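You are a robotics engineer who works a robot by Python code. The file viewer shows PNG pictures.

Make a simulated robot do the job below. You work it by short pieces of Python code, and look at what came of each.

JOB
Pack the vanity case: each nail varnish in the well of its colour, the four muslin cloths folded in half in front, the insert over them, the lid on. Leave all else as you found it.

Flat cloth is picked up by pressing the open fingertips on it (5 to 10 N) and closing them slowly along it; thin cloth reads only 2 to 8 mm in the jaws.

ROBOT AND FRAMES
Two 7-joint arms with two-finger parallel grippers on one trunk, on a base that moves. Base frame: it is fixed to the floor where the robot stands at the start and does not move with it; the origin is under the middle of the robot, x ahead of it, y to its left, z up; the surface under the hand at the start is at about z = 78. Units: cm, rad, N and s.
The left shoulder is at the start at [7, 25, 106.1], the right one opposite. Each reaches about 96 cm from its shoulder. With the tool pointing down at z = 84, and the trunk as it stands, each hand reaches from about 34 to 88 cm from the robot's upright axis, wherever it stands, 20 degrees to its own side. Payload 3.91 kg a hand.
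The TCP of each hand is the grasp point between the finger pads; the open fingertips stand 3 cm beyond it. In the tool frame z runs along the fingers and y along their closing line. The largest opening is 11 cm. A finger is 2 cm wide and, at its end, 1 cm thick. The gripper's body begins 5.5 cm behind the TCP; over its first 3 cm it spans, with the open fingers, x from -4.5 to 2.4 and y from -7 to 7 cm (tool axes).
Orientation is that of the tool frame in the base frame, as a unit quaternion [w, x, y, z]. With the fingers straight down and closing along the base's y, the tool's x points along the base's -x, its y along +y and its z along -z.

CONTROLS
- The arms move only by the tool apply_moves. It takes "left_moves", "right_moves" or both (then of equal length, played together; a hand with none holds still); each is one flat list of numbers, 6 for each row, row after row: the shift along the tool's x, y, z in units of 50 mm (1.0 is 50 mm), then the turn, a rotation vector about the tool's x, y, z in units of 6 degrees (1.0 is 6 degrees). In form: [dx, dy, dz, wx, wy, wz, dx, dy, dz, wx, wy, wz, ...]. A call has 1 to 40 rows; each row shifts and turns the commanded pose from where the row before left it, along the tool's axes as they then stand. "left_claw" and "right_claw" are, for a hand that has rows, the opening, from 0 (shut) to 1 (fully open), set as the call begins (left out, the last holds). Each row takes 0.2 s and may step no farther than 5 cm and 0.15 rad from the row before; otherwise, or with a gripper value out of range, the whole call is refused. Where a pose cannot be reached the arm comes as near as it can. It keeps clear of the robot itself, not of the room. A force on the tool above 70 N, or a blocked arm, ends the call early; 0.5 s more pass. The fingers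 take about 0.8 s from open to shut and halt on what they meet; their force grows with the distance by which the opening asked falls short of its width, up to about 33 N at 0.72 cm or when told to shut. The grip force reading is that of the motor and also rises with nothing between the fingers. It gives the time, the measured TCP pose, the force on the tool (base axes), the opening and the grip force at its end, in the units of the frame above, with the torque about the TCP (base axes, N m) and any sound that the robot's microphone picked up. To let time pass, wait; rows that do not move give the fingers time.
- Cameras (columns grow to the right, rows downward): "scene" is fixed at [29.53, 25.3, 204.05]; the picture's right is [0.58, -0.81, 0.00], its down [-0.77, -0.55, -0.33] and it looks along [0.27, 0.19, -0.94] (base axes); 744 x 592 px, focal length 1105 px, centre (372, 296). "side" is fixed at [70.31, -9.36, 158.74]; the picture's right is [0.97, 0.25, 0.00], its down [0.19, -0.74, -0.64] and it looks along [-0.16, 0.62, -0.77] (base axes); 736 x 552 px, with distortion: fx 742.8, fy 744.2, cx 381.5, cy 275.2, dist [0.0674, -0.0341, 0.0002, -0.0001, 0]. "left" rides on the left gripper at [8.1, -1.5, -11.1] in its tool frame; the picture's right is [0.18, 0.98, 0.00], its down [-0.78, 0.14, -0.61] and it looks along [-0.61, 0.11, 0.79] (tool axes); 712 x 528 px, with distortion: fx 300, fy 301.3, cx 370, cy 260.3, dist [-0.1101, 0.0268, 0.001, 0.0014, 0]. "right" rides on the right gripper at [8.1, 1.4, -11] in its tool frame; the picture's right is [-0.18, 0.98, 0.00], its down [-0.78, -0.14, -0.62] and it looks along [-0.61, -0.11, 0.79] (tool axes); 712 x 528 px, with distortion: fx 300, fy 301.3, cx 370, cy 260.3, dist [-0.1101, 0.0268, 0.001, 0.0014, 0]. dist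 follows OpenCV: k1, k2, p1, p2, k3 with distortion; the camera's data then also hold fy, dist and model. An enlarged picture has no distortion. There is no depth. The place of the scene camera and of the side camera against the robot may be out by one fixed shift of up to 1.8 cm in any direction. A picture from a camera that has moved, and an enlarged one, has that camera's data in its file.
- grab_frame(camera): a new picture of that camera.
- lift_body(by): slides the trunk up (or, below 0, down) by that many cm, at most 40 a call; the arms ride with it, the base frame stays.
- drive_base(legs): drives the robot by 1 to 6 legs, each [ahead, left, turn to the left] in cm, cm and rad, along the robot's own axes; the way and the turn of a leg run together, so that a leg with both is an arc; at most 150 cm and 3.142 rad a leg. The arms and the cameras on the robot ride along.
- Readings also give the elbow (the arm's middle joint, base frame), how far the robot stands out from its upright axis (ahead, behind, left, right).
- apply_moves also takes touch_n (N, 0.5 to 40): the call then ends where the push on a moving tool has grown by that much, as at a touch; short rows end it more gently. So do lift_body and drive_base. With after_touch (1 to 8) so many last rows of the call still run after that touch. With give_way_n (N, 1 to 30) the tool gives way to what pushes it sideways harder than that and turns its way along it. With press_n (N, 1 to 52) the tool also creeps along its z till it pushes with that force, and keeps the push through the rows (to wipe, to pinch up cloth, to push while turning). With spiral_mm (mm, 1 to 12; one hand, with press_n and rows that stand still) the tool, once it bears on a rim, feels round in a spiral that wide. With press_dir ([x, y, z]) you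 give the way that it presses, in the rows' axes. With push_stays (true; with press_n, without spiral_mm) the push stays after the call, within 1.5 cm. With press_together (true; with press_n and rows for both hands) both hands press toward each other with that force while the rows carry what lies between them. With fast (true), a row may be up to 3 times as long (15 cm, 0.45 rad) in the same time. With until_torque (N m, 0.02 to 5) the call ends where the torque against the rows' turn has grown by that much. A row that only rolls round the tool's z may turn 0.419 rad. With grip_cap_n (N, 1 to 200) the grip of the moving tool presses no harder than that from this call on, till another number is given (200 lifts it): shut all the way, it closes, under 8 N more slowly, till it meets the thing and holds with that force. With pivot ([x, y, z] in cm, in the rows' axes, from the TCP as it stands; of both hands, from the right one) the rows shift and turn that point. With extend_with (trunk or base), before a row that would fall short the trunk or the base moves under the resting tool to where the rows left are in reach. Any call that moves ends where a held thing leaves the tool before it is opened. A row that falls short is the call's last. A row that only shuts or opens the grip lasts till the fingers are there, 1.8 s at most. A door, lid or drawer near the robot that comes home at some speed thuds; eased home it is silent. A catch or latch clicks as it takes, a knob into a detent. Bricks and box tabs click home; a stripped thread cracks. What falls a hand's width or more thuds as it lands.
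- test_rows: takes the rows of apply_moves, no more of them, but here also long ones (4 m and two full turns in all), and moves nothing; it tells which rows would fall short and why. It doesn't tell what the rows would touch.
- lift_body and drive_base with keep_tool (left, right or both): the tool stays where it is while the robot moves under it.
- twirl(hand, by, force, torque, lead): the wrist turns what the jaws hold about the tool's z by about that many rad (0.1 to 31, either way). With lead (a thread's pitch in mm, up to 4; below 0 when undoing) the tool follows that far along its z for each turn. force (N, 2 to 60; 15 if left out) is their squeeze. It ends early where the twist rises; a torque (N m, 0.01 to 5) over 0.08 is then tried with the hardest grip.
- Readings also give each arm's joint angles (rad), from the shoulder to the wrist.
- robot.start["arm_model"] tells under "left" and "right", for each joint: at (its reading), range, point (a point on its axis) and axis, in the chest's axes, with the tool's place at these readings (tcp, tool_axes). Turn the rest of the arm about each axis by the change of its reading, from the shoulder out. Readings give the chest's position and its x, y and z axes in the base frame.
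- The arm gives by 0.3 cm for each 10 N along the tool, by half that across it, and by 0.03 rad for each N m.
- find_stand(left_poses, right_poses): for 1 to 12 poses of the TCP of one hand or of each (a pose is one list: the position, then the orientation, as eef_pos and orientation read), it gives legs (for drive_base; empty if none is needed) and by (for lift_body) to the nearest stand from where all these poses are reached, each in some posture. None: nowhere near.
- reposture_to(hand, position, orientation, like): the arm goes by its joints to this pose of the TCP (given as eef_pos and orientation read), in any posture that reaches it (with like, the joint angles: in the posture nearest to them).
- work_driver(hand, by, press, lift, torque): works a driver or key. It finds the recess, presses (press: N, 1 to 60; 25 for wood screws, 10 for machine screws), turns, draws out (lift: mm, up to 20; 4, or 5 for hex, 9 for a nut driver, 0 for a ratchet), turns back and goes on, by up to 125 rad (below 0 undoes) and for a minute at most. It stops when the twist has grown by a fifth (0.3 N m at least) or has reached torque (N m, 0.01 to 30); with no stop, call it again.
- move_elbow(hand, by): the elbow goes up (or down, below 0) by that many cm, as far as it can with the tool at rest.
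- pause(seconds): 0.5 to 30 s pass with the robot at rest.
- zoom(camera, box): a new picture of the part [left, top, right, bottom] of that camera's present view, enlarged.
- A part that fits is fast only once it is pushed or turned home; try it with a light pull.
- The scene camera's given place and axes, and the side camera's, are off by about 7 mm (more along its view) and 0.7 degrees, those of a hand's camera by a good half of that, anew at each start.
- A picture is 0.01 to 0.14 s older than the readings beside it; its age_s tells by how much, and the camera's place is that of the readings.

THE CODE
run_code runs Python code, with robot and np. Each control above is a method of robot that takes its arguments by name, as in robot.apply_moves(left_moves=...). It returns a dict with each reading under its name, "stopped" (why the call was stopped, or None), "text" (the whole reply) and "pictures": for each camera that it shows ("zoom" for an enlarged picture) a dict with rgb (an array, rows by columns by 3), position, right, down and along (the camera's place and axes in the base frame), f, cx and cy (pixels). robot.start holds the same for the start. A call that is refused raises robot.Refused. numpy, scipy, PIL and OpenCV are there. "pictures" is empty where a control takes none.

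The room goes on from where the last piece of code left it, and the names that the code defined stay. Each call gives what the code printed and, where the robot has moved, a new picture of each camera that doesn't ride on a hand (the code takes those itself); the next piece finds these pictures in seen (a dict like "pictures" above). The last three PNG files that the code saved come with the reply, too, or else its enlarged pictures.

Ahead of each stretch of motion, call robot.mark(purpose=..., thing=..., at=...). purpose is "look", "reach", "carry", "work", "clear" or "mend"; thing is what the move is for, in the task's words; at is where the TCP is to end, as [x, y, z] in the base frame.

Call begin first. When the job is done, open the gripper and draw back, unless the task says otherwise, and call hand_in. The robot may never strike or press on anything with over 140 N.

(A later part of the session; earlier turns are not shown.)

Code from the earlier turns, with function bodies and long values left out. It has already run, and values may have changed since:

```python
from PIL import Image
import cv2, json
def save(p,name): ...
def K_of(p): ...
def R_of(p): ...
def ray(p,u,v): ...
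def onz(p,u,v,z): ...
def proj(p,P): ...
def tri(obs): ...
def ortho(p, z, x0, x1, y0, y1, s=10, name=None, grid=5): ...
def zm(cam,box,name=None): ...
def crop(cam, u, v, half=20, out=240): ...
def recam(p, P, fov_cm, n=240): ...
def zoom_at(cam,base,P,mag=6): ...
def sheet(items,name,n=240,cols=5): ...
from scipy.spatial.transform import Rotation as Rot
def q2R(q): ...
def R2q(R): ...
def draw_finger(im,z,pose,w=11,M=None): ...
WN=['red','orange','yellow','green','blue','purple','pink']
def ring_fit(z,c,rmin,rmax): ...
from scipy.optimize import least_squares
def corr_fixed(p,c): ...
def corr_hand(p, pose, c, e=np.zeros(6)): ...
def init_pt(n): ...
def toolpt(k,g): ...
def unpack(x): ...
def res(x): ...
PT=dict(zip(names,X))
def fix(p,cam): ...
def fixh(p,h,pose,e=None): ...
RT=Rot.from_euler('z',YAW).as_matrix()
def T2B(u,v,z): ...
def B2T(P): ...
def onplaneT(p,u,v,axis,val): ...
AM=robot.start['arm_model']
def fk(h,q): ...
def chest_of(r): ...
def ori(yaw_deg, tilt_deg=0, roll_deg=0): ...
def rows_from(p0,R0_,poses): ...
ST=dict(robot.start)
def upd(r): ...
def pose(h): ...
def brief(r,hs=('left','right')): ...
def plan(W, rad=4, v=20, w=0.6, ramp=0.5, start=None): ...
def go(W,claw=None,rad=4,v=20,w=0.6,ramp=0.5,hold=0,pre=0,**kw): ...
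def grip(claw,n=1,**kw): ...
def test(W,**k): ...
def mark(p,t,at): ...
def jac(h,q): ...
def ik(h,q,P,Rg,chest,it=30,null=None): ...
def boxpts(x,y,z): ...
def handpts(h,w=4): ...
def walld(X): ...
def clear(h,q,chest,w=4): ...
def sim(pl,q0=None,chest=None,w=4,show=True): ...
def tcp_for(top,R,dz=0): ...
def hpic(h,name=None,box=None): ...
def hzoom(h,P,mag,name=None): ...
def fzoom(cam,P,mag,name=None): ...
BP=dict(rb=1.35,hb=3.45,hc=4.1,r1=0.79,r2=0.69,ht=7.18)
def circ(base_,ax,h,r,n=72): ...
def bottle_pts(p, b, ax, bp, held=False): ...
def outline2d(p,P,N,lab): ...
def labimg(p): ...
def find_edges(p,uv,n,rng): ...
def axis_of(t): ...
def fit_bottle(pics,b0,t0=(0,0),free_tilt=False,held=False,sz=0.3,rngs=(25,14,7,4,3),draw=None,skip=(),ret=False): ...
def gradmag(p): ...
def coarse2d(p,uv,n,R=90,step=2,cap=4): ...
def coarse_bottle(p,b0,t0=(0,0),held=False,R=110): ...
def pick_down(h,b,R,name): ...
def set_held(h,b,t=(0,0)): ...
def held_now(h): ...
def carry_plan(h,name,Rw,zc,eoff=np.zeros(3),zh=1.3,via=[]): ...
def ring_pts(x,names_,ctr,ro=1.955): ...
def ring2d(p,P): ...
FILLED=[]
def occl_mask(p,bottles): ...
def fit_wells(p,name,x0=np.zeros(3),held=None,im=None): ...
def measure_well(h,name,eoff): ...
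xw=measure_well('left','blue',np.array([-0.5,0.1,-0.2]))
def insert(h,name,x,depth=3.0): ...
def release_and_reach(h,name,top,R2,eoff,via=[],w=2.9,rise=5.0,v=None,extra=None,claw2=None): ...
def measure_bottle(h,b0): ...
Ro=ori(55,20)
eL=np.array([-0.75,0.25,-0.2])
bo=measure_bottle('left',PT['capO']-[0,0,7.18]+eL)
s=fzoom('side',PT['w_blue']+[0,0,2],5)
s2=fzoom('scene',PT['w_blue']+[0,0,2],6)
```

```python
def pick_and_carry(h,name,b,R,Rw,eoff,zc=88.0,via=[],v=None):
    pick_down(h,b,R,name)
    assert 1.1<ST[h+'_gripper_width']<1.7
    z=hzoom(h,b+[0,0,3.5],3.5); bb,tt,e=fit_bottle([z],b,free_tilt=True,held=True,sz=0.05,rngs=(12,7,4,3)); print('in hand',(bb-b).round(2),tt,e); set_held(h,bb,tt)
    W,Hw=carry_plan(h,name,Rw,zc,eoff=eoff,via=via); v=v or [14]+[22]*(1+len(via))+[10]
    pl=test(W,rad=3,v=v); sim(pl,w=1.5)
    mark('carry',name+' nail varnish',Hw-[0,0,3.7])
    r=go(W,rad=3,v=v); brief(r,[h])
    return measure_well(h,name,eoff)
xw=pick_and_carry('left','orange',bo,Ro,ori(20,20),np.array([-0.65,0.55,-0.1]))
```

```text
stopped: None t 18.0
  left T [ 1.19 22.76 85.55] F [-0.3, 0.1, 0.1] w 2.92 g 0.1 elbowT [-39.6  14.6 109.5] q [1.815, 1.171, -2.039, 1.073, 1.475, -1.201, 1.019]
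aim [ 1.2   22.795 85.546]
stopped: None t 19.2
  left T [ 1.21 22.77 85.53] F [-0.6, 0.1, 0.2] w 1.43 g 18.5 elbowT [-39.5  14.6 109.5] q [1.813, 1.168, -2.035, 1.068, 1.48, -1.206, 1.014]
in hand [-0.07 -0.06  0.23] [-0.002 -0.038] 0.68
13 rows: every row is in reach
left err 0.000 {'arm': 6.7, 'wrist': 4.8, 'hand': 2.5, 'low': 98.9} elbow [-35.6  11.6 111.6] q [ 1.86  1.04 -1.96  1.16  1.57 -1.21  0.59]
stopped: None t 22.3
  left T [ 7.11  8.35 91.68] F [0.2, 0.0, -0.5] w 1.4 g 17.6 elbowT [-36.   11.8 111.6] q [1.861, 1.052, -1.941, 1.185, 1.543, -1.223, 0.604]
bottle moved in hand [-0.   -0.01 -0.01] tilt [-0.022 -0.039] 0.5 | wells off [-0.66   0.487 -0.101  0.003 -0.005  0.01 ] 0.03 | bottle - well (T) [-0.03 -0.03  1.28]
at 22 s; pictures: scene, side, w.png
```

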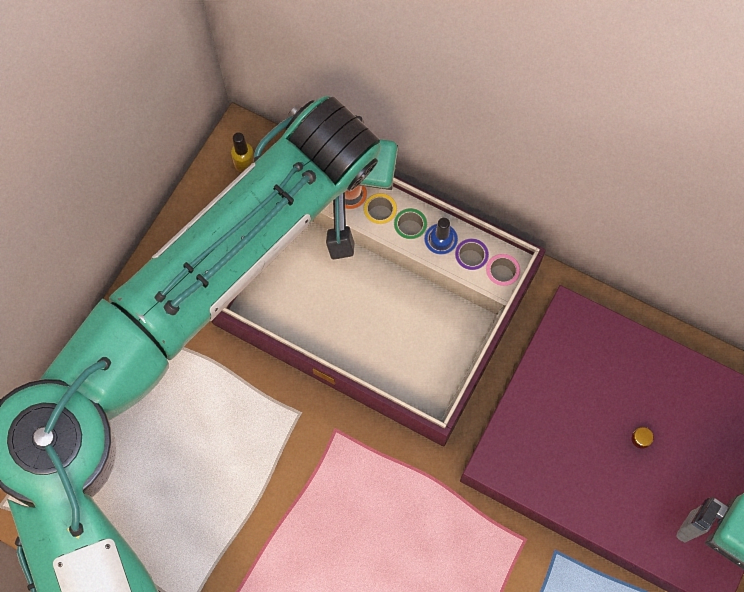

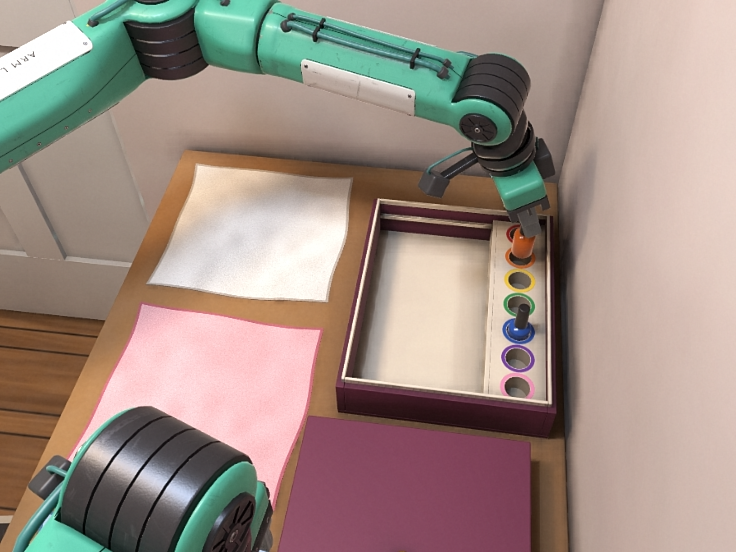

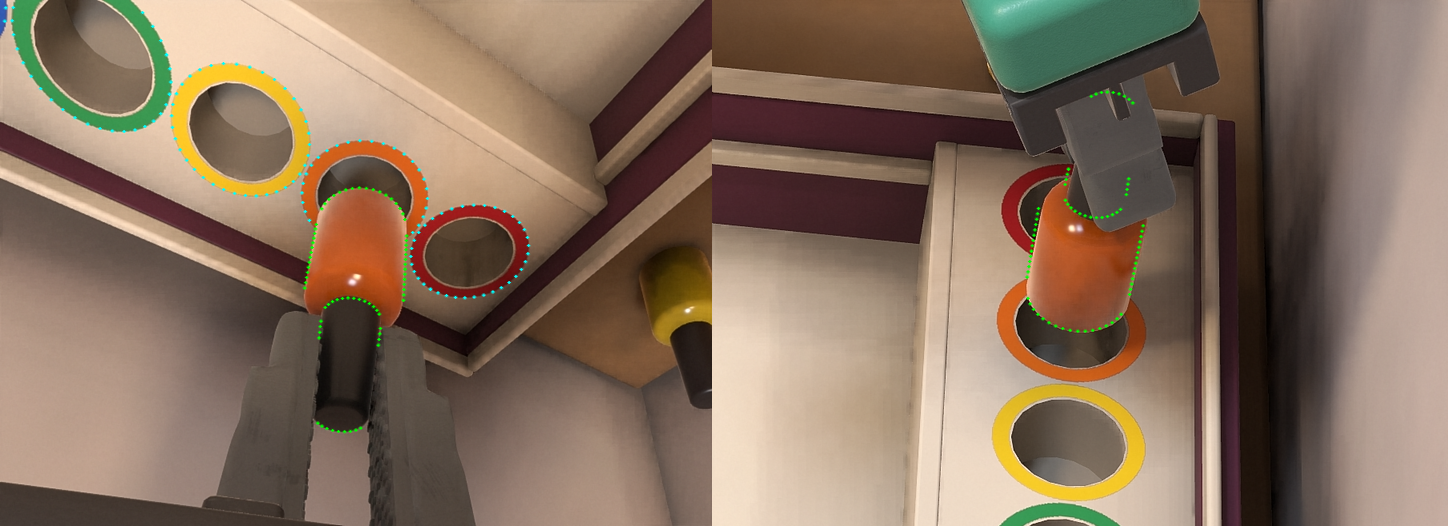

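```python
def insert_ok(h,name,x):
    r=insert(h,name,x,depth=2.5); d=(held_now(h)[0]-PT['w_'+name]-x[:3])[2]; assert d<-1.9,d
insert_ok('left','orange',xw)
Ry=ori(48,20); eL=np.array([-0.82,0.4,-0.17])
release_and_reach('left','yellow',PT['capY'],Ry,eL); FILLED.append('orange')
by=measure_bottle('left',PT['capY']-[0,0,7.18]+eL)
```

```text
stopped: stopped in row 9 (left hand): the force on the tool changed by as much as was asked; the commanded pose now lies on the row's line, as far along as the tool got t 24.7
  left T [ 7.24  8.5  88.15] F [0.2, -0.1, -0.4] w 1.4 g 17.9 elbowT [-35.7  11.8 110.2] q [1.791, 1.052, -1.927, 1.18, 1.527, -1.168, 0.613]
base below ring [ 0.07  0.13 -2.25]
10 rows: every row is in reach
left err 0.000 {'arm': 6.2, 'wrist': 4.3, 'hand': 1.8, 'low': 101.4} elbow [-34.3  10.8 109.5] q [ 1.75  1.01 -1.94  0.78  1.56 -1.23  0.74]
stopped: None t 27.9
  left T [ 6.32 22.9  89.08] F [0.0, 0.1, 0.1] w 2.92 g 0.1 elbowT [-35.   11.2 109.6] q [1.758, 1.03, -1.92, 0.812, 1.532, -1.236, 0.75]
(array([68.891, 75.159, 77.853]), array([ 0., -0.]), 0.55) off [-0.02  0.04  0.07]
at 28 s; pictures: scene, side, z1.png
```

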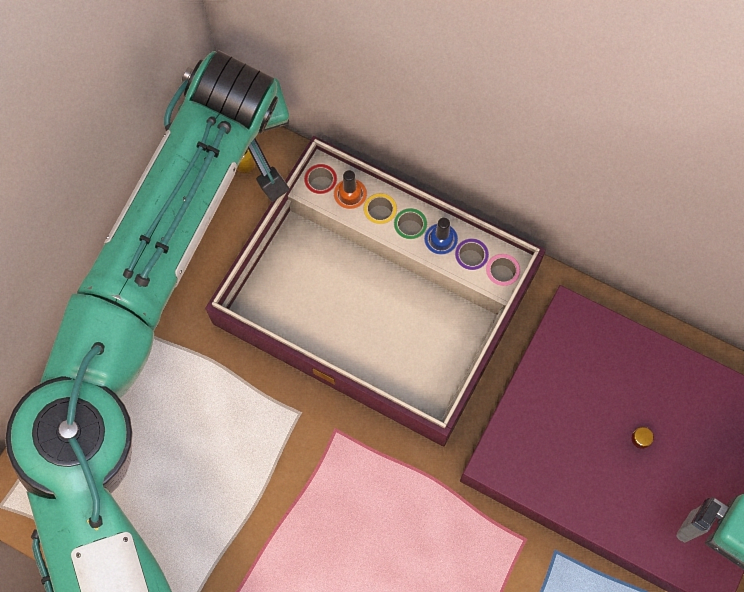

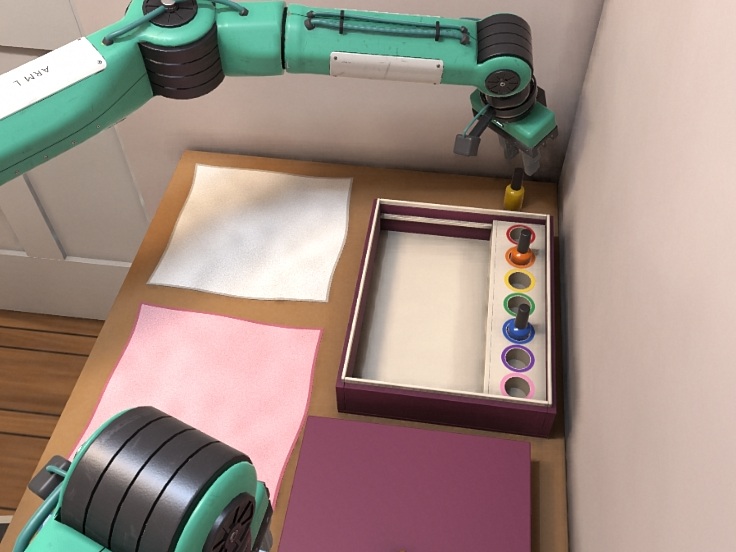

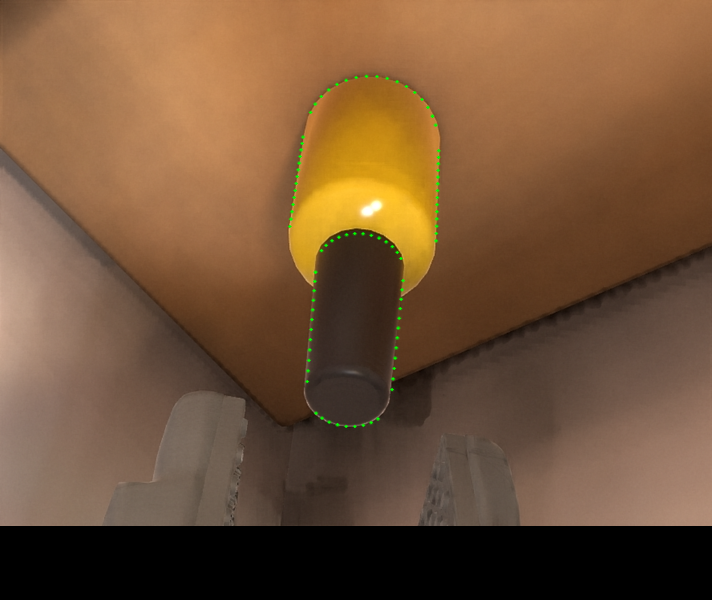

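```python
xw=pick_and_carry('left','yellow',by,Ry,ori(15,20),np.array([-0.58,0.55,-0.1]),zc=89.6)
```

```text
stopped: None t 29.4
  left T [ 6.36 22.99 85.63] F [0.0, 0.4, -0.4] w 2.92 g 0.1 elbowT [-34.7  11.2 108.5] q [1.707, 1.03, -1.944, 0.812, 1.56, -1.162, 0.771]
aim [ 6.283 22.981 85.625]
stopped: None t 30.4
  left T [ 6.28 22.98 85.66] F [0.0, 0.2, -0.1] w 1.4 g 18.2 elbowT [-34.7  11.3 108.5] q [1.707, 1.031, -1.943, 0.812, 1.564, -1.166, 0.77]
in hand [-0.03 -0.02  0.12] [-0.005 -0.024] 0.53
14 rows: every row is in reach
left err 0.000 {'arm': 6.0, 'wrist': 4.1, 'hand': 1.7, 'low': 99.0} elbow [-35.1  11.3 111.5] q [ 1.84  1.03 -1.91  1.23  1.55 -1.22  0.59]
stopped: None t 33.5
  left T [ 7.29  4.42 91.79] F [0.2, -0.1, -0.5] w 1.4 g 17.7 elbowT [-35.4  11.4 111.4] q [1.841, 1.035, -1.899, 1.243, 1.531, -1.229, 0.6]
bottle moved in hand [0.04 0.01 0.01] tilt [-0.012 -0.027] 0.46 | wells off [-0.593  0.523 -0.104  0.004 -0.007  0.01 ] 0.02 | bottle - well (T) [ 0.15 -0.    1.25]
at 34 s; pictures: scene, side, w.png
```

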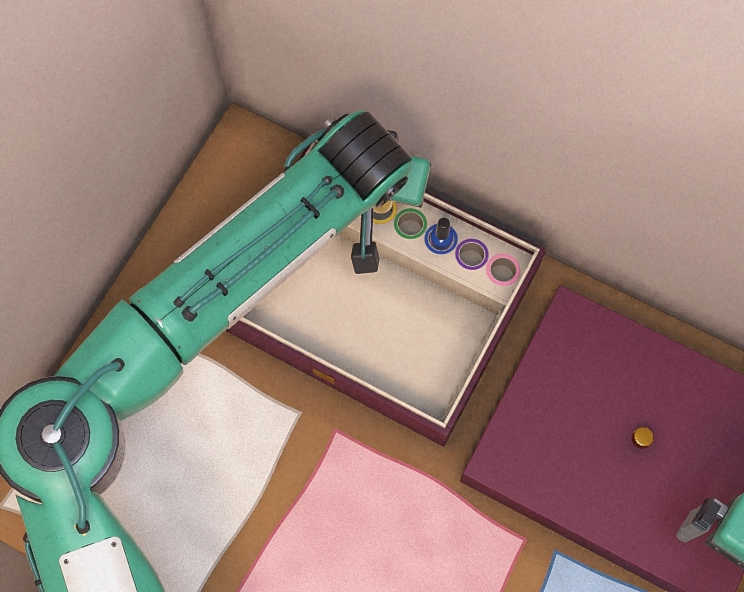

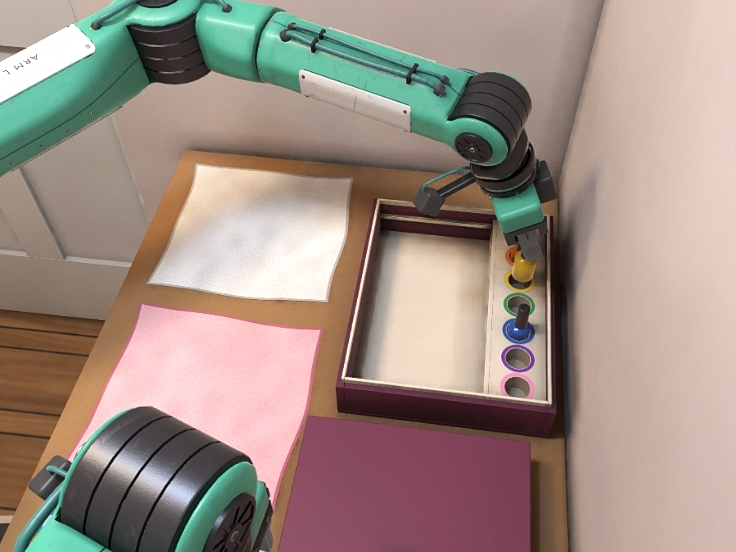

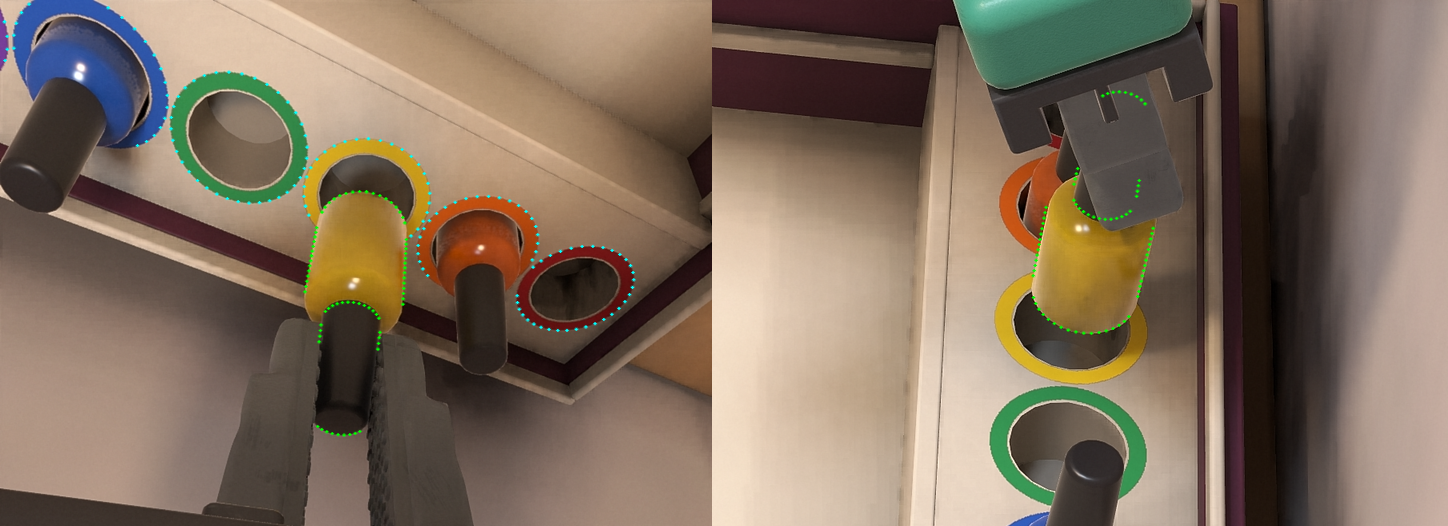

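```python
insert_ok('left','yellow',xw)
def swivel_scan(h,q,chest,step=0.12,n=40):
    cp,cR=chest; p,R,_,_=fk(h,q); P=cp+cR@p; Rg=cR@R; out=[np.array(q,float)]; lim=np.array(AM[h]['range'])
    for sg in(1,-1):
        qq=np.array(q,float); prev=None; l=[]
        for i in range(n):
            J=jac(h,qq)[2]; nv=np.linalg.svd(J)[2][-1]
            if prev is None: nv=nv*np.sign(nv[2] if abs(nv[2])>1e-3 else 1)*sg
            elif nv@prev<0: nv=-nv
            prev=nv; q2=qq+step*nv
            if (q2<lim[:,0]+0.03).any() or (q2>lim[:,1]-0.03).any(): break
            qq,e=ik(h,q2,P,Rg,chest); l.append(qq)
        out=(out+l) if sg==1 else (l[::-1]+out)
    return out
for h in('left','right'):
    for q in swivel_scan(h,ST[h+'_joint angles'],chest_of(ST))[::3]:
        print(h,q.round(2),clear(h,q,chest_of(ST))['elbow'].round(1))
```

```text
stopped: None t 35.7
  left T [ 7.11  4.49 88.26] F [0.9, 0.5, 3.1] w 1.4 g 17.2 elbowT [-35.4  11.6 110.4] q [1.801, 1.042, -1.932, 1.257, 1.522, -1.157, 0.621]
base below ring [-0.01  0.07 -2.28]
left [ 2.09  0.92 -2.47  1.26  1.81 -0.94  0.6 ] [-34.4   9.  117.3]
left [ 1.96  1.   -2.2   1.26  1.66 -1.06  0.62] [-35.   10.6 113.8]
left [ 1.8   1.04 -1.93  1.26  1.52 -1.16  0.62] [-35.3  11.5 110.4]
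left [ 1.63  1.06 -1.66  1.26  1.4  -1.25  0.61] [-35.5  11.9 107.2]
left [ 1.45  1.06 -1.38  1.26  1.29 -1.34  0.59] [-35.4  11.8 104. ]
left [ 1.29  1.03 -1.1   1.26  1.17 -1.43  0.56] [-35.2  11.2 100.8]
left [ 1.14  0.97 -0.83  1.26  1.03 -1.53  0.51] [-34.7  10.   97.3]
left [ 1.02  0.88 -0.57  1.26  0.88 -1.63  0.44] [-34.    8.   93.8]
left [ 0.94  0.77 -0.33  1.26  0.69 -1.72  0.34] [-32.9   5.1  90.4]
left [ 0.9   0.64 -0.11  1.26  0.48 -1.8   0.22] [-31.5   1.3  87.7]
left [ 0.9   0.51  0.09  1.26  0.26 -1.85  0.08] [-29.9  -3.1  85.9]
left [ 0.92  0.38  0.27  1.26  0.03 -1.87 -0.07] [-28.3  -7.7  85.3]
left [ 0.97  0.25  0.45  1.26 -0.21 -1.86 -0.22] [-26.6 -12.4  85.9]
left [ 1.04  0.13  0.64  1.26 -0.44 -1.81 -0.36] [-25.  -16.8  87.7]
left [ 1.14  0.03  0.83  1.26 -0.66 -1.74 -0.49] [-23.5 -20.8  90.6]
left [ 1.25 -0.05  1.04  1.26 -0.87 -1.63 -0.6 ] [-22.4 -24.1  94.5]
right [ 2.55 -0.14 -2.51  1.51 -0.27  1.08 -2.41] [-42.2 -65.  138.1]
right [ 2.46 -0.03 -2.35  1.51 -0.5   1.13 -2.24] [-39.6 -69.5 136.2]
right [ 2.34  0.07 -2.18  1.51 -0.71  1.23 -2.1 ] [-36.9 -73.5 133.2]
right [ 2.21  0.14 -1.99  1.51 -0.91  1.35 -1.98] [-34.1 -76.7 129.1]
right [ 2.06  0.19 -1.78  1.51 -1.09  1.49 -1.89] [-31.6 -78.8 124.2]
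right [ 1.89  0.21 -1.57  1.51 -1.26  1.65 -1.82] [-29.5 -79.7 118.7]
right [ 1.73  0.19 -1.36  1.51 -1.43  1.82 -1.78] [-27.9 -79.2 112.9]
at 36 s; pictures: scene, side
```

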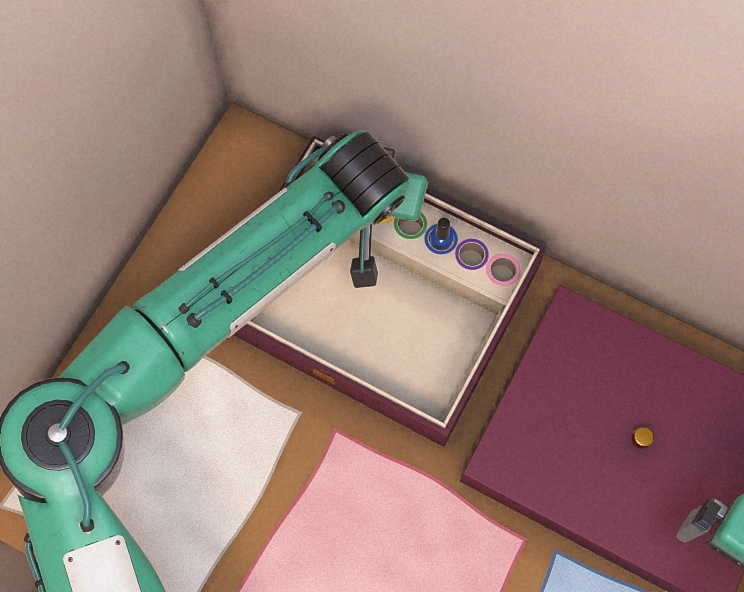

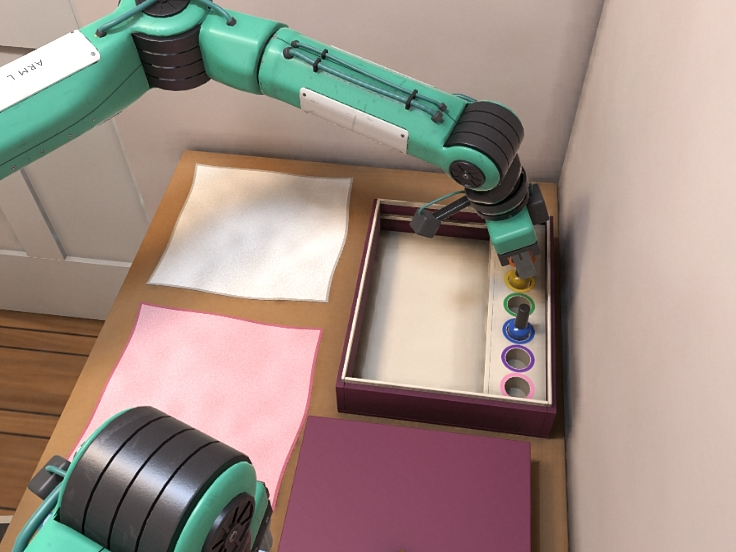

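```python
def stand(u,v,dz,hd=6.5):
    p=T2B(u,v,106.05+dz); return p,Rot.from_euler('z',np.radians(hd)).as_matrix()
def here(dz): cp,cR=chest_of(ST); return np.array([cp[0],cp[1],106.05+dz]),cR
SEEDS=[[0.6,0.2,0,1.3,0,-1.5,0],[1.2,0.4,-1.0,1.2,1.0,-1.3,0],[1.0,0,-0.5,1.0,0.5,-1.3,0],[0.2,0.2,-0.3,1.8,0.2,-1.7,0],[1.4,0.8,-1.5,1.2,1.3,-1.2,0]]
def options(h,P,R,ch,w=4,show=True,lab=''):
    sols=[]
    for s in SEEDS:
        for j7 in(0,1.4,-1.4):
            s2=np.array(s,float); s2[6]=j7
            q,e=ik(h,s2,P,R,ch,80)
            if e<1e-3 and q[5]<0: sols=swivel_scan(h,q,ch,0.15,30); break
        if sols: break
    good=[(q,clear(h,q,ch,w)) for q in sols]; good=[(q,c) for q,c in good if min(c['arm'],c['wrist'])>1.5]
    if show:
        if not good: print(lab,h,'NONE',len(sols))
        else:
            a,b=good[0],good[-1]; print(lab,h,'J4 %.2f'%a[0][3],'J3 %.2f..%.2f'%(a[0][2],b[0][2]),'J2 %.2f..%.2f'%(a[0][1],b[0][1]),'elb',a[1]['elbow'].round(0),b[1]['elbow'].round(0),'hand %.1f'%a[1]['hand'])
    return good
print(B2T(chest_of(ST)[0]))
for dz in(25,30):
    print('--- dz',dz); ch=here(dz)
    for k,y in(('capG',-35),('capR',-40),('capP',-45)): R=ori(y,25); options('left',tcp_for(PT[k],R),R,ch,lab=k)
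    for k in('red','green','purple'): R=ori(15,25); options('left',tcp_for(PT['w_'+k]+[0,0,4.7],R),R,ch,lab=k)
    R=ori(-35,25); options('right',tcp_for(T2B(3,-83,85.1),R),R,ch,lab='pinkpick')
    for bv in(-8,-14):
        ch=stand(-69.5,bv,dz); print('base v',bv)
        R=ori(15,25); options('right',tcp_for(PT['w_pink']+[0,0,4.7],R),R,ch,lab='pinkwell')
        for nm,vc in(('white',13),('pink',-15.5)):
            for h,s in(('left',1),('right',-1)): options(h,T2B(-29.5,vc+10*s,81),ori(90),ch,lab=nm)
        Rt=Rot.from_rotvec(RT[:,1]*np.radians(-20)).as_matrix()@ori(90)
        for h,s in(('left',1),('right',-1)):
            options(h,T2B(3,10*s,93),Rt,ch,lab='lay0'); options(h,T2B(-9,10*s,83.5),Rt,ch,lab='lay1'); options(h,T2B(1.5,10*s,84),ori(90),ch,lab='fwd')
```

```text
[-69.815 -43.319 106.13 ]
--- dz 25
capG left J4 1.52 J3 -2.49..-0.26 J2 -0.01..-0.34 elb [-21. -26. 132.] [-51. -34.  95.] hand 22.1
capR left J4 1.38 J3 -2.48..-0.44 J2 -0.19..-0.36 elb [-23. -33. 131.] [-49. -36.  96.] hand 23.7
capP left J4 0.89 J3 -2.42..-0.68 J2 -0.35..-0.37 elb [-26. -39. 125.] [-38. -38. 103.] hand 14.4
red left J4 0.86 J3 -2.49..2.52 J2 0.82..0.31 elb [-29.   6. 128.] [-21. -10. 128.] hand 3.9
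green left J4 1.11 J3 -2.44..2.47 J2 0.75..0.05 elb [-28.   3. 130.] [-20. -21. 130.] hand 3.9
purple left J4 1.19 J3 -2.46..2.45 J2 0.65..-0.12 elb [-25.  -0. 131.] [-21. -28. 131.] hand 3.9
pinkpick right J4 1.06 J3 -0.46..0.84 J2 0.27..-0.36 elb [-41. -82. 102.] [-36. -60. 106.] hand 2.5
base v -8
pinkwell right J4 0.96 J3 -2.48..0.07 J2 0.01..-0.34 elb [-23. -32. 129.] [-37. -20. 104.] hand 3.9
white left NONE 32
white right J4 1.54 J3 -2.51..-0.63 J2 -0.34..-0.34 elb [-25. -19. 130.] [-59. -19.  94.] hand 21.7
pink left J4 1.81 J3 -0.72..-0.30 J2 0.09..-0.37 elb [-56.  19.  92.] [-65.   2.  94.] hand 30.2
pink right J4 1.96 J3 -2.49..0.02 J2 0.46..-0.31 elb [-27. -50. 128.] [-66. -21.  93.] hand 37.5
lay0 left J4 1.33 J3 -0.32..0.29 J2 0.09..-0.34 elb [-38.  20. 100.] [-39.   4. 102.] hand 7.3
lay1 left J4 1.61 J3 -0.25..0.22 J2 0.07..-0.37 elb [-50.  19.  93.] [-51.   3.  95.] hand 14.7
fwd left J4 0.93 J3 -0.45..0.51 J2 0.10..-0.33 elb [-34.  20. 103.] [-35.   5. 105.] hand 6.5
lay0 right J4 1.15 J3 -2.48..-0.12 J2 -0.03..-0.34 elb [-23. -31. 135.] [-38. -19. 103.] hand 7.3
lay1 right J4 1.44 J3 -2.51..-0.24 J2 -0.01..-0.31 elb [-23. -32. 131.] [-51. -20.  95.] hand 19.3
fwd right J4 0.68 J3 -2.47..0.02 J2 -0.12..-0.34 elb [-24. -27. 124.] [-34. -20. 107.] hand 6.5
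base v -14
pinkwell right J4 0.83 J3 -2.51..-0.06 J2 -0.12..-0.35 elb [-23. -33. 127.] [-36. -25. 105.] hand 3.9
white left NONE 33
white right J4 1.37 J3 -2.38..-0.79 J2 -0.37..-0.35 elb [-26. -23. 126.] [-54. -24.  95.] hand 21.7
pink left J4 1.89 J3 -0.71..-0.15 J2 0.25..-0.37 elb [-56.  19.  93.] [-66.  -4.  94.] hand 30.2
pink right J4 1.92 J3 -2.50..-0.14 J2 0.27..-0.30 elb [-24. -49. 128.] [-66. -27.  93.] hand 37.5
lay0 left J4 1.35 J3 -0.34..0.43 J2 0.23..-0.32 elb [-38.  19. 101.] [-38.  -1. 102.] hand 7.3
lay1 left J4 1.62 J3 -0.29..0.35 J2 0.25..-0.34 elb [-50.  20.  94.] [-50.  -2.  95.] hand 14.7
fwd left J4 0.96 J3 -0.60..0.84 J2 0.26..-0.37 elb [-34.  20. 105.] [-33.  -2. 107.] hand 6.5
lay0 right J4 1.02 J3 -2.50..-0.23 J2 -0.16..-0.37 elb [-24. -31. 133.] [-37. -24. 104.] hand 7.3
lay1 right J4 1.33 J3 -2.53..-0.37 J2 -0.16..-0.33 elb [-23. -32. 130.] [-49. -26.  96.] hand 19.3
fwd right J4 0.44 J3 -2.52..-0.17 J2 -0.27..-0.37 elb [-26. -27. 121.] [-32. -25. 110.] hand 6.5
--- dz 30
capG left J4 1.41 J3 -2.47..-0.24 J2 -0.01..-0.33 elb [-21. -25. 132.] [-52. -34. 100.] hand 22.1
capR left J4 1.27 J3 -2.46..-0.42 J2 -0.18..-0.35 elb [-23. -32. 131.] [-50. -35. 101.] hand 23.7
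capP left J4 0.73 J3 -2.36..-0.74 J2 -0.36..-0.37 elb [-27. -39. 125.] [-38. -38. 109.] hand 14.4
red left J4 0.71 J3 -2.49..2.50 J2 0.74..0.32 elb [-28.   3. 129.] [-22. -10. 128.] hand 3.9
green left J4 0.99 J3 -2.48..2.44 J2 0.68..0.06 elb [-26.   1. 132.] [-21. -20. 130.] hand 3.9
purple left J4 1.08 J3 -2.51..2.51 J2 0.58..-0.07 elb [-24.  -2. 132.] [-21. -26. 132.] hand 3.9
pinkpick right J4 0.92 J3 -0.48..0.99 J2 0.24..-0.35 elb [-41. -81. 107.] [-36. -60. 112.] hand 2.5
base v -8
pinkwell right J4 0.82 J3 -2.53..0.19 J2 -0.04..-0.36 elb [-23. -30. 129.] [-37. -19. 109.] hand 3.9
white left NONE 32
white right J4 1.42 J3 -2.52..-0.59 J2 -0.32..-0.34 elb [-26. -19. 129.] [-60. -19.  99.] hand 21.7
pink left J4 1.70 J3 -0.73..-0.25 J2 0.09..-0.37 elb [-57.  19.  97.] [-66.   2.  99.] hand 30.2
pink right J4 1.85 J3 -2.46..0.07 J2 0.45..-0.32 elb [-27. -50. 128.] [-66. -21.  98.] hand 37.5
lay0 left J4 1.25 J3 -0.34..0.30 J2 0.09..-0.32 elb [-39.  20. 104.] [-40.   5. 106.] hand 7.3
lay1 left J4 1.50 J3 -0.25..0.26 J2 0.06..-0.37 elb [-51.  19.  98.] [-52.   3. 100.] hand 14.7
fwd left J4 0.78 J3 -2.53..0.73 J2 0.12..-0.36 elb [-24.  21. 128.] [-34.   4. 111.] hand 6.5
lay0 right J4 1.06 J3 -2.45..-0.10 J2 -0.03..-0.34 elb [-23. -31. 135.] [-39. -20. 107.] hand 7.3
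lay1 right J4 1.33 J3 -2.49..-0.22 J2 -0.00..-0.31 elb [-23. -32. 130.] [-51. -21. 100.] hand 19.3
fwd right J4 0.45 J3 -2.52..0.16 J2 -0.19..-0.35 elb [-26. -25. 123.] [-33. -20. 113.] hand 6.5
base v -14
pinkwell right J4 0.68 J3 -2.46..-0.05 J2 -0.14..-0.34 elb [-24. -32. 127.] [-35. -26. 110.] hand 3.9
white left NONE 33
white right J4 1.25 J3 -2.40..-0.77 J2 -0.36..-0.35 elb [-27. -24. 126.] [-55. -24. 100.] hand 21.7
pink left J4 1.77 J3 -0.73..-0.11 J2 0.25..-0.37 elb [-57.  19.  97.] [-66.  -4.  99.] hand 30.2
pink right J4 1.80 J3 -2.48..-0.09 J2 0.28..-0.31 elb [-25. -49. 128.] [-66. -27.  98.] hand 37.5
lay0 left J4 1.26 J3 -0.37..0.54 J2 0.23..-0.36 elb [-39.  19. 105.] [-38.  -2. 107.] hand 7.3
lay1 left J4 1.51 J3 -0.31..0.37 J2 0.24..-0.32 elb [-51.  20.  99.] [-51.  -1. 100.] hand 14.7
fwd left J4 0.81 J3 -2.51..1.08 J2 0.22..-0.36 elb [-24.  19. 128.] [-32.  -1. 114.] hand 6.5
lay0 right J4 0.92 J3 -2.47..-0.22 J2 -0.17..-0.37 elb [-24. -31. 133.] [-38. -24. 109.] hand 7.3
lay1 right J4 1.21 J3 -2.51..-0.34 J2 -0.15..-0.33 elb [-24. -32. 130.] [-49. -26. 101.] hand 19.3
fwd right NONE 0
at 36 s; pictures: none, as the robot has not moved
```

```python
P,R=pose('left'); A=P+[0,0,5.5]; Bq=P+RT@np.array([-5,-8,8.])
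mark('clear','yellow nail varnish',Bq)
r=go({'left':[(A,R),(Bq,ori(5,22))]},claw={'left':2.9},rad=2.5,v=[12,20],pre=3); brief(r,['left']); FILLED.append('yellow')
mark('reach','green nail varnish',tcp_for(PT['capG'],ori(-35,25)))
r=upd(robot.lift_body(by=25,keep_tool='both')); brief(r); print(ST['chest position'],ST['stands out'],ST['trunk travel left (down, up)'])
```

```text
stopped: None t 38.5
  left T [ 2.12 -3.57 96.1 ] F [0.4, -0.5, -0.1] w 2.92 g 0.0 elbowT [-38.   13.2 112.6] q [1.937, 1.105, -1.871, 1.559, 1.499, -1.292, 0.66]
stopped: None t 42.8
  left T [ 2.12 -3.52 96.02] F [0.4, -0.3, -0.1] w 2.92 g 0.0 elbowT [-34.8  11.3 130.2] q [1.569, 1.033, -2.028, 1.48, 1.3, -0.826, 0.815]
  right T [-14.08 -45.76 103.01] F [-0.1, -0.2, -0.1] w 10.99 g 0.1 elbowT [-27.6 -80.  128.8] q [1.52, 0.213, -1.737, 1.578, -1.625, 1.391, -1.763]
[0.56, 0.21, 131.13] [70.0, 29.0, 66.0, 38.0] [-74.7, 19.3]
at 43 s; pictures: scene, side
```

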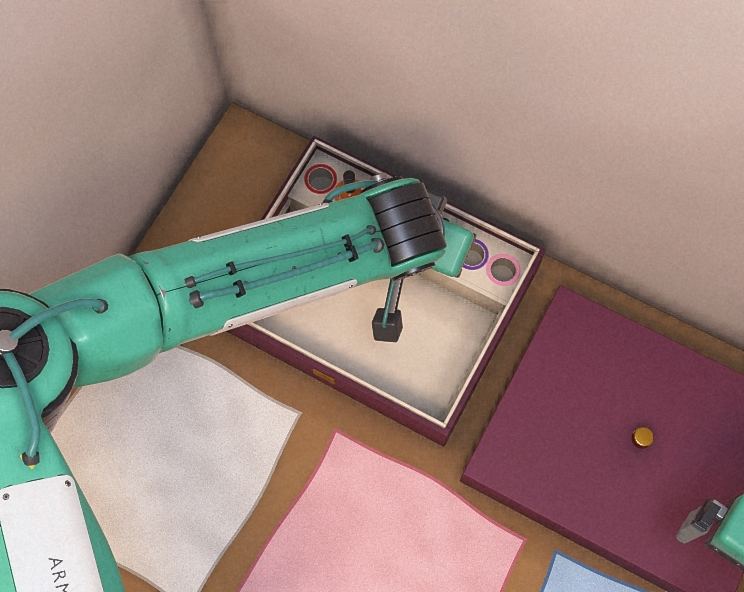

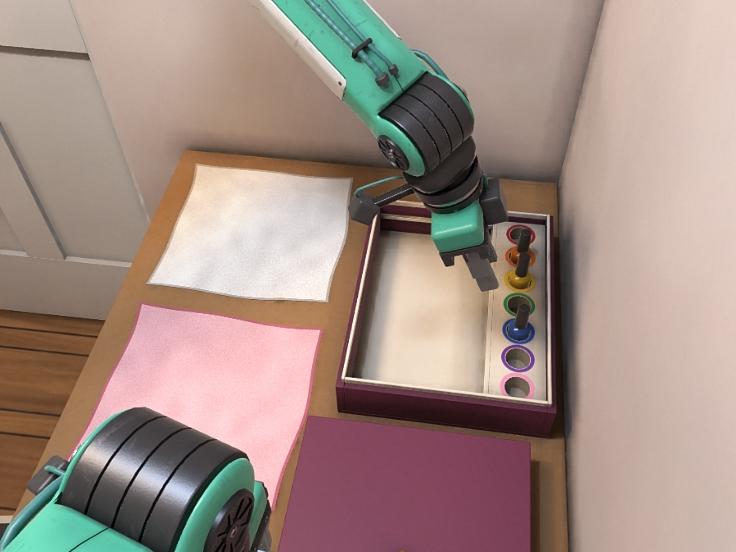

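```python
def sim_joint(h,q1,w=11,show=True):
    q0=np.array(ST[h+'_joint angles']); ch=chest_of(ST); cp,cR=ch
    A=cp+cR@fk(h,q0)[0]; B=cp+cR@fk(h,q1)[0]; m={}; dev=0; zmin=1e9
    for t in np.linspace(0,1,21):
        q=q0+(q1-q0)*t; c=clear(h,q,ch,w); p=cp+cR@fk(h,q)[0]
        s=np.clip((p-A)@(B-A)/max((B-A)@(B-A),1e-6),0,1); dev=max(dev,np.linalg.norm(p-A-s*(B-A))); zmin=min(zmin,p[2])
        for k in('arm','wrist','hand','low'): m[k]=min(m.get(k,1e9),c[k])
        if show and round(t*20)%4==0: print('  ',B2T(p).round(0),c['elbow'].round(0))
    print({k:round(float(x),1) for k,x in m.items()},'dev %.1f zmin %.1f'%(dev,zmin))
Rp=ori(-35,25)
for tp_ in[(-12,-66,102),(-16,-62,106),(-10,-68,108)]:
    g=options('right',T2B(*tp_),Rp,chest_of(ST))
    q1=min(g,key=lambda x:abs(x[0][1]+0.02))[0]; print(tp_,q1.round(2)); sim_joint('right',q1)
```

```text
right J4 1.86 J3 -0.26..-0.09 J2 -0.10..-0.32 elb [-47. -67.  96.] [-48. -58.  97.] hand 19.1
(-12, -66, 102) [ 0.44 -0.1  -0.26  1.86 -0.3  -1.97  0.62]
   [-14. -46. 103.] [-27. -80. 129.]
   [-20. -26. 114.] [-28. -77. 121.]
   [-15. -25. 133.] [-31. -75. 113.]
   [ -3. -41. 137.] [-35. -72. 106.]
   [ -0. -58. 121.] [-40. -69. 100.]
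   [-12. -66. 102.] [-47. -67.  96.]
{'arm': 3.4, 'wrist': 21.8, 'hand': 9.6, 'low': 89.2} dev 37.9 zmin 102.0
 right J4 1.98 J3 -2.49..-2.49 J2 0.20..0.20 elb [-33. -79. 151.] [-33. -79. 151.] hand 23.1
(-16, -62, 106) [ 2.14  0.2  -2.49  1.98  1.41 -0.89  2.22]
   [-14. -46. 103.] [-27. -80. 129.]
   [-22. -38. 106.] [-27. -80. 133.]
   [-23. -33. 111.] [-28. -80. 138.]
   [-17. -35. 112.] [-29. -80. 143.]
   [-12. -46. 108.] [-31. -80. 147.]
   [-16. -62. 106.] [-33. -79. 151.]
{'arm': 3.4, 'wrist': 21.8, 'hand': 19.6, 'low': 117.2} dev 17.2 zmin 103.2
 right J4 1.84 J3 -0.00..-0.00 J2 -0.35..-0.35 elb [-43. -58. 100.] [-43. -58. 100.] hand 17.1
(-10, -68, 108) [ 0.55 -0.35 -0.    1.84 -0.6  -1.95  0.28]
   [-14. -46. 103.] [-27. -80. 129.]
   [-20. -23. 118.] [-28. -75. 122.]
   [-17. -23. 142.] [-29. -71. 115.]
   [ -5. -43. 149.] [-33. -66. 109.]
   [  0. -62. 132.] [-37. -62. 104.]
   [-10. -68. 108.] [-43. -58. 100.]
{'arm': 3.4, 'wrist': 20.0, 'hand': 9.0, 'low': 93.3} dev 47.7 zmin 103.2
at 43 s; pictures: none, as the robot has not moved
```

```python
rr=hzoom('right',T2B(3,-83,81),5,'z1.png'); hpic('right','z2.png')
for y,t in[(-35,25),(-55,30),(-70,35),(-80,40)]:
    R=ori(y,t); H=tcp_for(T2B(3,-83,85.1),R,0); print(y,t)
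    pl=plan({'right':[(H+[0,0,8],R),(H,R)]}); q=sim(pl)['right']
    for qq in swivel_scan('right',q,chest_of(ST))[::3]:
        c=clear('right',qq,chest_of(ST)); print('     ',qq.round(2),c['elbow'].round(0),'%.1f %.1f %.1f'%(c['arm'],c['wrist'],c['hand']))
```

```text
-35 25
right err 0.000 {'arm': -6.8, 'wrist': 5.9, 'hand': 2.5, 'low': 97.9} elbow [-33.8 -90.8 121. ] q [ 1.3   0.51 -1.9   1.06 -2.06  0.9  -1.78]
      [ 1.55  0.35 -2.5   1.06 -1.66  0.62 -1.66] [-30. -86. 129.] -2.5 6.1 2.5
      [ 1.45  0.44 -2.25  1.06 -1.84  0.75 -1.7 ] [-31. -89. 126.] -5.2 6.0 2.5
      [ 1.34  0.5  -1.99  1.06 -2.    0.87 -1.76] [-33. -90. 122.] -6.8 5.9 2.5
      [ 1.22  0.53 -1.72  1.06 -2.16  0.98 -1.83] [-35. -91. 119.] -6.8 5.8 2.5
      [ 1.09  0.53 -1.45  1.06 -2.31  1.07 -1.92] [-37. -91. 115.] -6.8 5.7 2.5
      [ 0.96  0.5  -1.18  1.06 -2.47  1.16 -2.02] [-38. -90. 111.] -6.6 5.6 2.5
      [ 0.85  0.44 -0.92  1.06 -2.63  1.23 -2.13] [-40. -88. 108.] -4.5 5.5 2.5
      [ 0.75  0.36 -0.66  1.06 -2.8   1.28 -2.26] [-41. -85. 105.] -1.6 5.4 2.5
-55 30
right err 0.000 {'arm': -6.8, 'wrist': 9.6, 'hand': 4.3, 'low': 97.0} elbow [-32.  -87.7 120.8] q [ 1.31  0.42 -1.95  1.   -2.12  1.06 -1.38]
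      [ 1.5   0.29 -2.46  1.   -1.75  0.83 -1.27] [-29. -84. 127.] -0.1 9.7 4.3
      [ 1.42  0.37 -2.21  1.   -1.94  0.95 -1.32] [-30. -86. 124.] -2.7 9.6 4.3
      [ 1.31  0.42 -1.95  1.   -2.12  1.06 -1.38] [-32. -88. 121.] -4.3 9.6 4.3
      [ 1.19  0.45 -1.68  1.   -2.3   1.15 -1.46] [-34. -88. 117.] -5.0 9.4 4.3
      [ 1.07  0.45 -1.42  1.   -2.47  1.23 -1.55] [-35. -88. 114.] -4.8 9.3 4.3
      [ 0.95  0.42 -1.16  1.   -2.65  1.3  -1.65] [-37. -87. 110.] -3.6 9.2 4.3
      [ 0.85  0.36 -0.9   1.   -2.83  1.35 -1.77] [-38. -85. 107.] -1.5 9.1 4.3
-70 35
right err 0.000 {'arm': -4.7, 'wrist': 9.1, 'hand': 4.8, 'low': 96.0} elbow [-30.5 -84.  120. ] q [ 1.3   0.32 -1.98  0.87 -2.11  1.19 -1.16]
      [ 1.46  0.2  -2.49  0.87 -1.69  0.98 -1.08] [-28. -80. 125.] 3.4 9.0 4.8
      [ 1.39  0.27 -2.24  0.87 -1.91  1.09 -1.11] [-29. -82. 123.] 1.0 9.0 4.8
      [ 1.3   0.32 -1.98  0.87 -2.11  1.19 -1.16] [-30. -84. 120.] -0.6 9.1 4.8
      [ 1.2   0.35 -1.73  0.87 -2.31  1.28 -1.23] [-32. -85. 117.] -1.4 9.2 4.8
      [ 1.09  0.35 -1.47  0.87 -2.51  1.35 -1.31] [-33. -85. 114.] -1.3 9.3 4.8
      [ 0.99  0.33 -1.21  0.87 -2.71  1.4  -1.4 ] [-35. -84. 111.] -0.3 9.5 4.8
-80 40
right err 0.000 {'arm': -2.8, 'wrist': 7.4, 'hand': 5.2, 'low': 94.9} elbow [-29.5 -80.2 118.8] q [ 1.28  0.22 -2.01  0.71 -2.09  1.29 -1.05]
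      [ 1.41  0.11 -2.51  0.71 -1.63  1.11 -1.  ] [-27. -77. 123.] 6.7 7.3 5.2
      [ 1.35  0.17 -2.27  0.71 -1.86  1.2  -1.01] [-28. -79. 121.] 4.7 7.3 5.2
      [ 1.28  0.22 -2.01  0.71 -2.09  1.29 -1.05] [-29. -80. 119.] 3.2 7.4 5.2
      [ 1.19  0.24 -1.76  0.71 -2.31  1.36 -1.11] [-31. -81. 116.] 2.5 7.5 5.2
      [ 1.11  0.25 -1.5   0.71 -2.53  1.42 -1.18] [-32. -81. 114.] 2.5 7.6 5.2
      [ 1.02  0.23 -1.25  0.71 -2.75  1.46 -1.26] [-33. -80. 111.] 3.2 7.7 5.2
at 43 s; pictures: z1.png, z2.png
```

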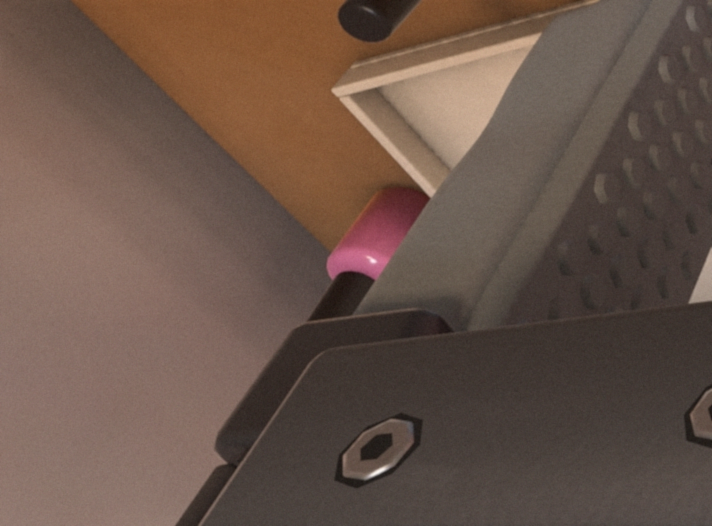

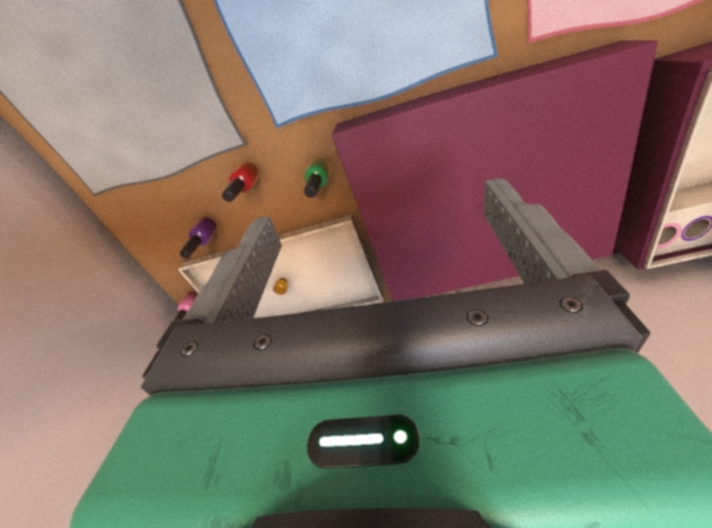

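```python
def spheres(h,q,chest):
    cp,cR=chest; p,R,pts,ax=fk(h,q); Wd=lambda X:cp+X@cR.T
    S,El,Wr=Wd(pts[1]),Wd(pts[3]),Wd(pts[5]); t=np.linspace(0,1,9)[:,None]; s=-1 if h=='left' else 1
    c=[S+(El-S)*t,El+(Wr-El)*t]; r=[np.full(9,6.8),np.linspace(6.8,5,9)]
    tl=np.array([[0,0,-14],[0,3.5,-8],[0,-3.5,-8],[-2.5,0,-8],[8.8,s*1.5,-12],[0,0,-2.5],[0,0,1.5]]); c.append(Wd(p+tl@R.T)); r.append([5,3.8,3.8,3.3,2.6,3.3,2.3])
    return np.vstack(c),np.concatenate(r)
def armgap(ql,qr,chest):
    a,ra=spheres('left',ql,chest); b,rb=spheres('right',qr,chest)
    return (np.linalg.norm(a[:,None]-b[None],axis=2)-ra[:,None]-rb[None]).min()
def sim2(pl,q0=None,chest=None):
    ch=chest or chest_of(ST); q={h:np.array((q0 or {}).get(h,ST[h+'_joint angles'])) for h in('left','right')}; g=[]
    for i in range(len(list(pl.values())[0])):
        for h in pl: q[h],_=ik(h,q[h],*pl[h][i],ch)
        g.append(armgap(q['left'],q['right'],ch))
    print('arm gap min %.1f end %.1f'%(min(g),g[-1])); return q
Rg=ori(-25,22); eG=np.array([-0.2,0.5,-0.1]); Hg=tcp_for(PT['capG']+eG,Rg,3.6)
Rk=ori(-55,28); K1=T2B(1,-54,104); K2=T2B(6,-72,99)
Pl,Rl=pose('left')
W={'left':[(T2B(-5,-22,96),ori(-8,22)),(Hg+[0,0,4],Rg),(Hg,Rg)],'right':[(K1,ori(-30,15)),(K2+[0,0,0.5],Rk),(K2,Rk)]}
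pl=test(W,rad=[8,3],v=[22,22,12]); q=sim(pl); sim2(pl)
Rr=ori(-30,22)
for dz in(0,10): print(armgap(ik('left',q['left'],tcp_for(PT['capR'],Rr,dz),Rr,chest_of(ST))[0],q['right'],chest_of(ST)))
```

```text
16 rows: every row is in reach
left err 0.000 {'arm': 11.4, 'wrist': 13.3, 'hand': 10.1, 'low': 101.8} elbow [-21.1 -16.7 123.1] q [ 1.39  0.22 -1.98  1.56  0.96 -0.98  1.3 ]
right err 0.000 {'arm': -0.1, 'wrist': 7.1, 'hand': 3.4, 'low': 110.8} elbow [-28.7 -83.5 127.7] q [ 1.5   0.3  -1.9   1.05 -1.96  1.28 -1.4 ]
arm gap min 8.8 end 10.1
11.329688787764754
7.165419013942544
at 43 s; pictures: scene, side
```

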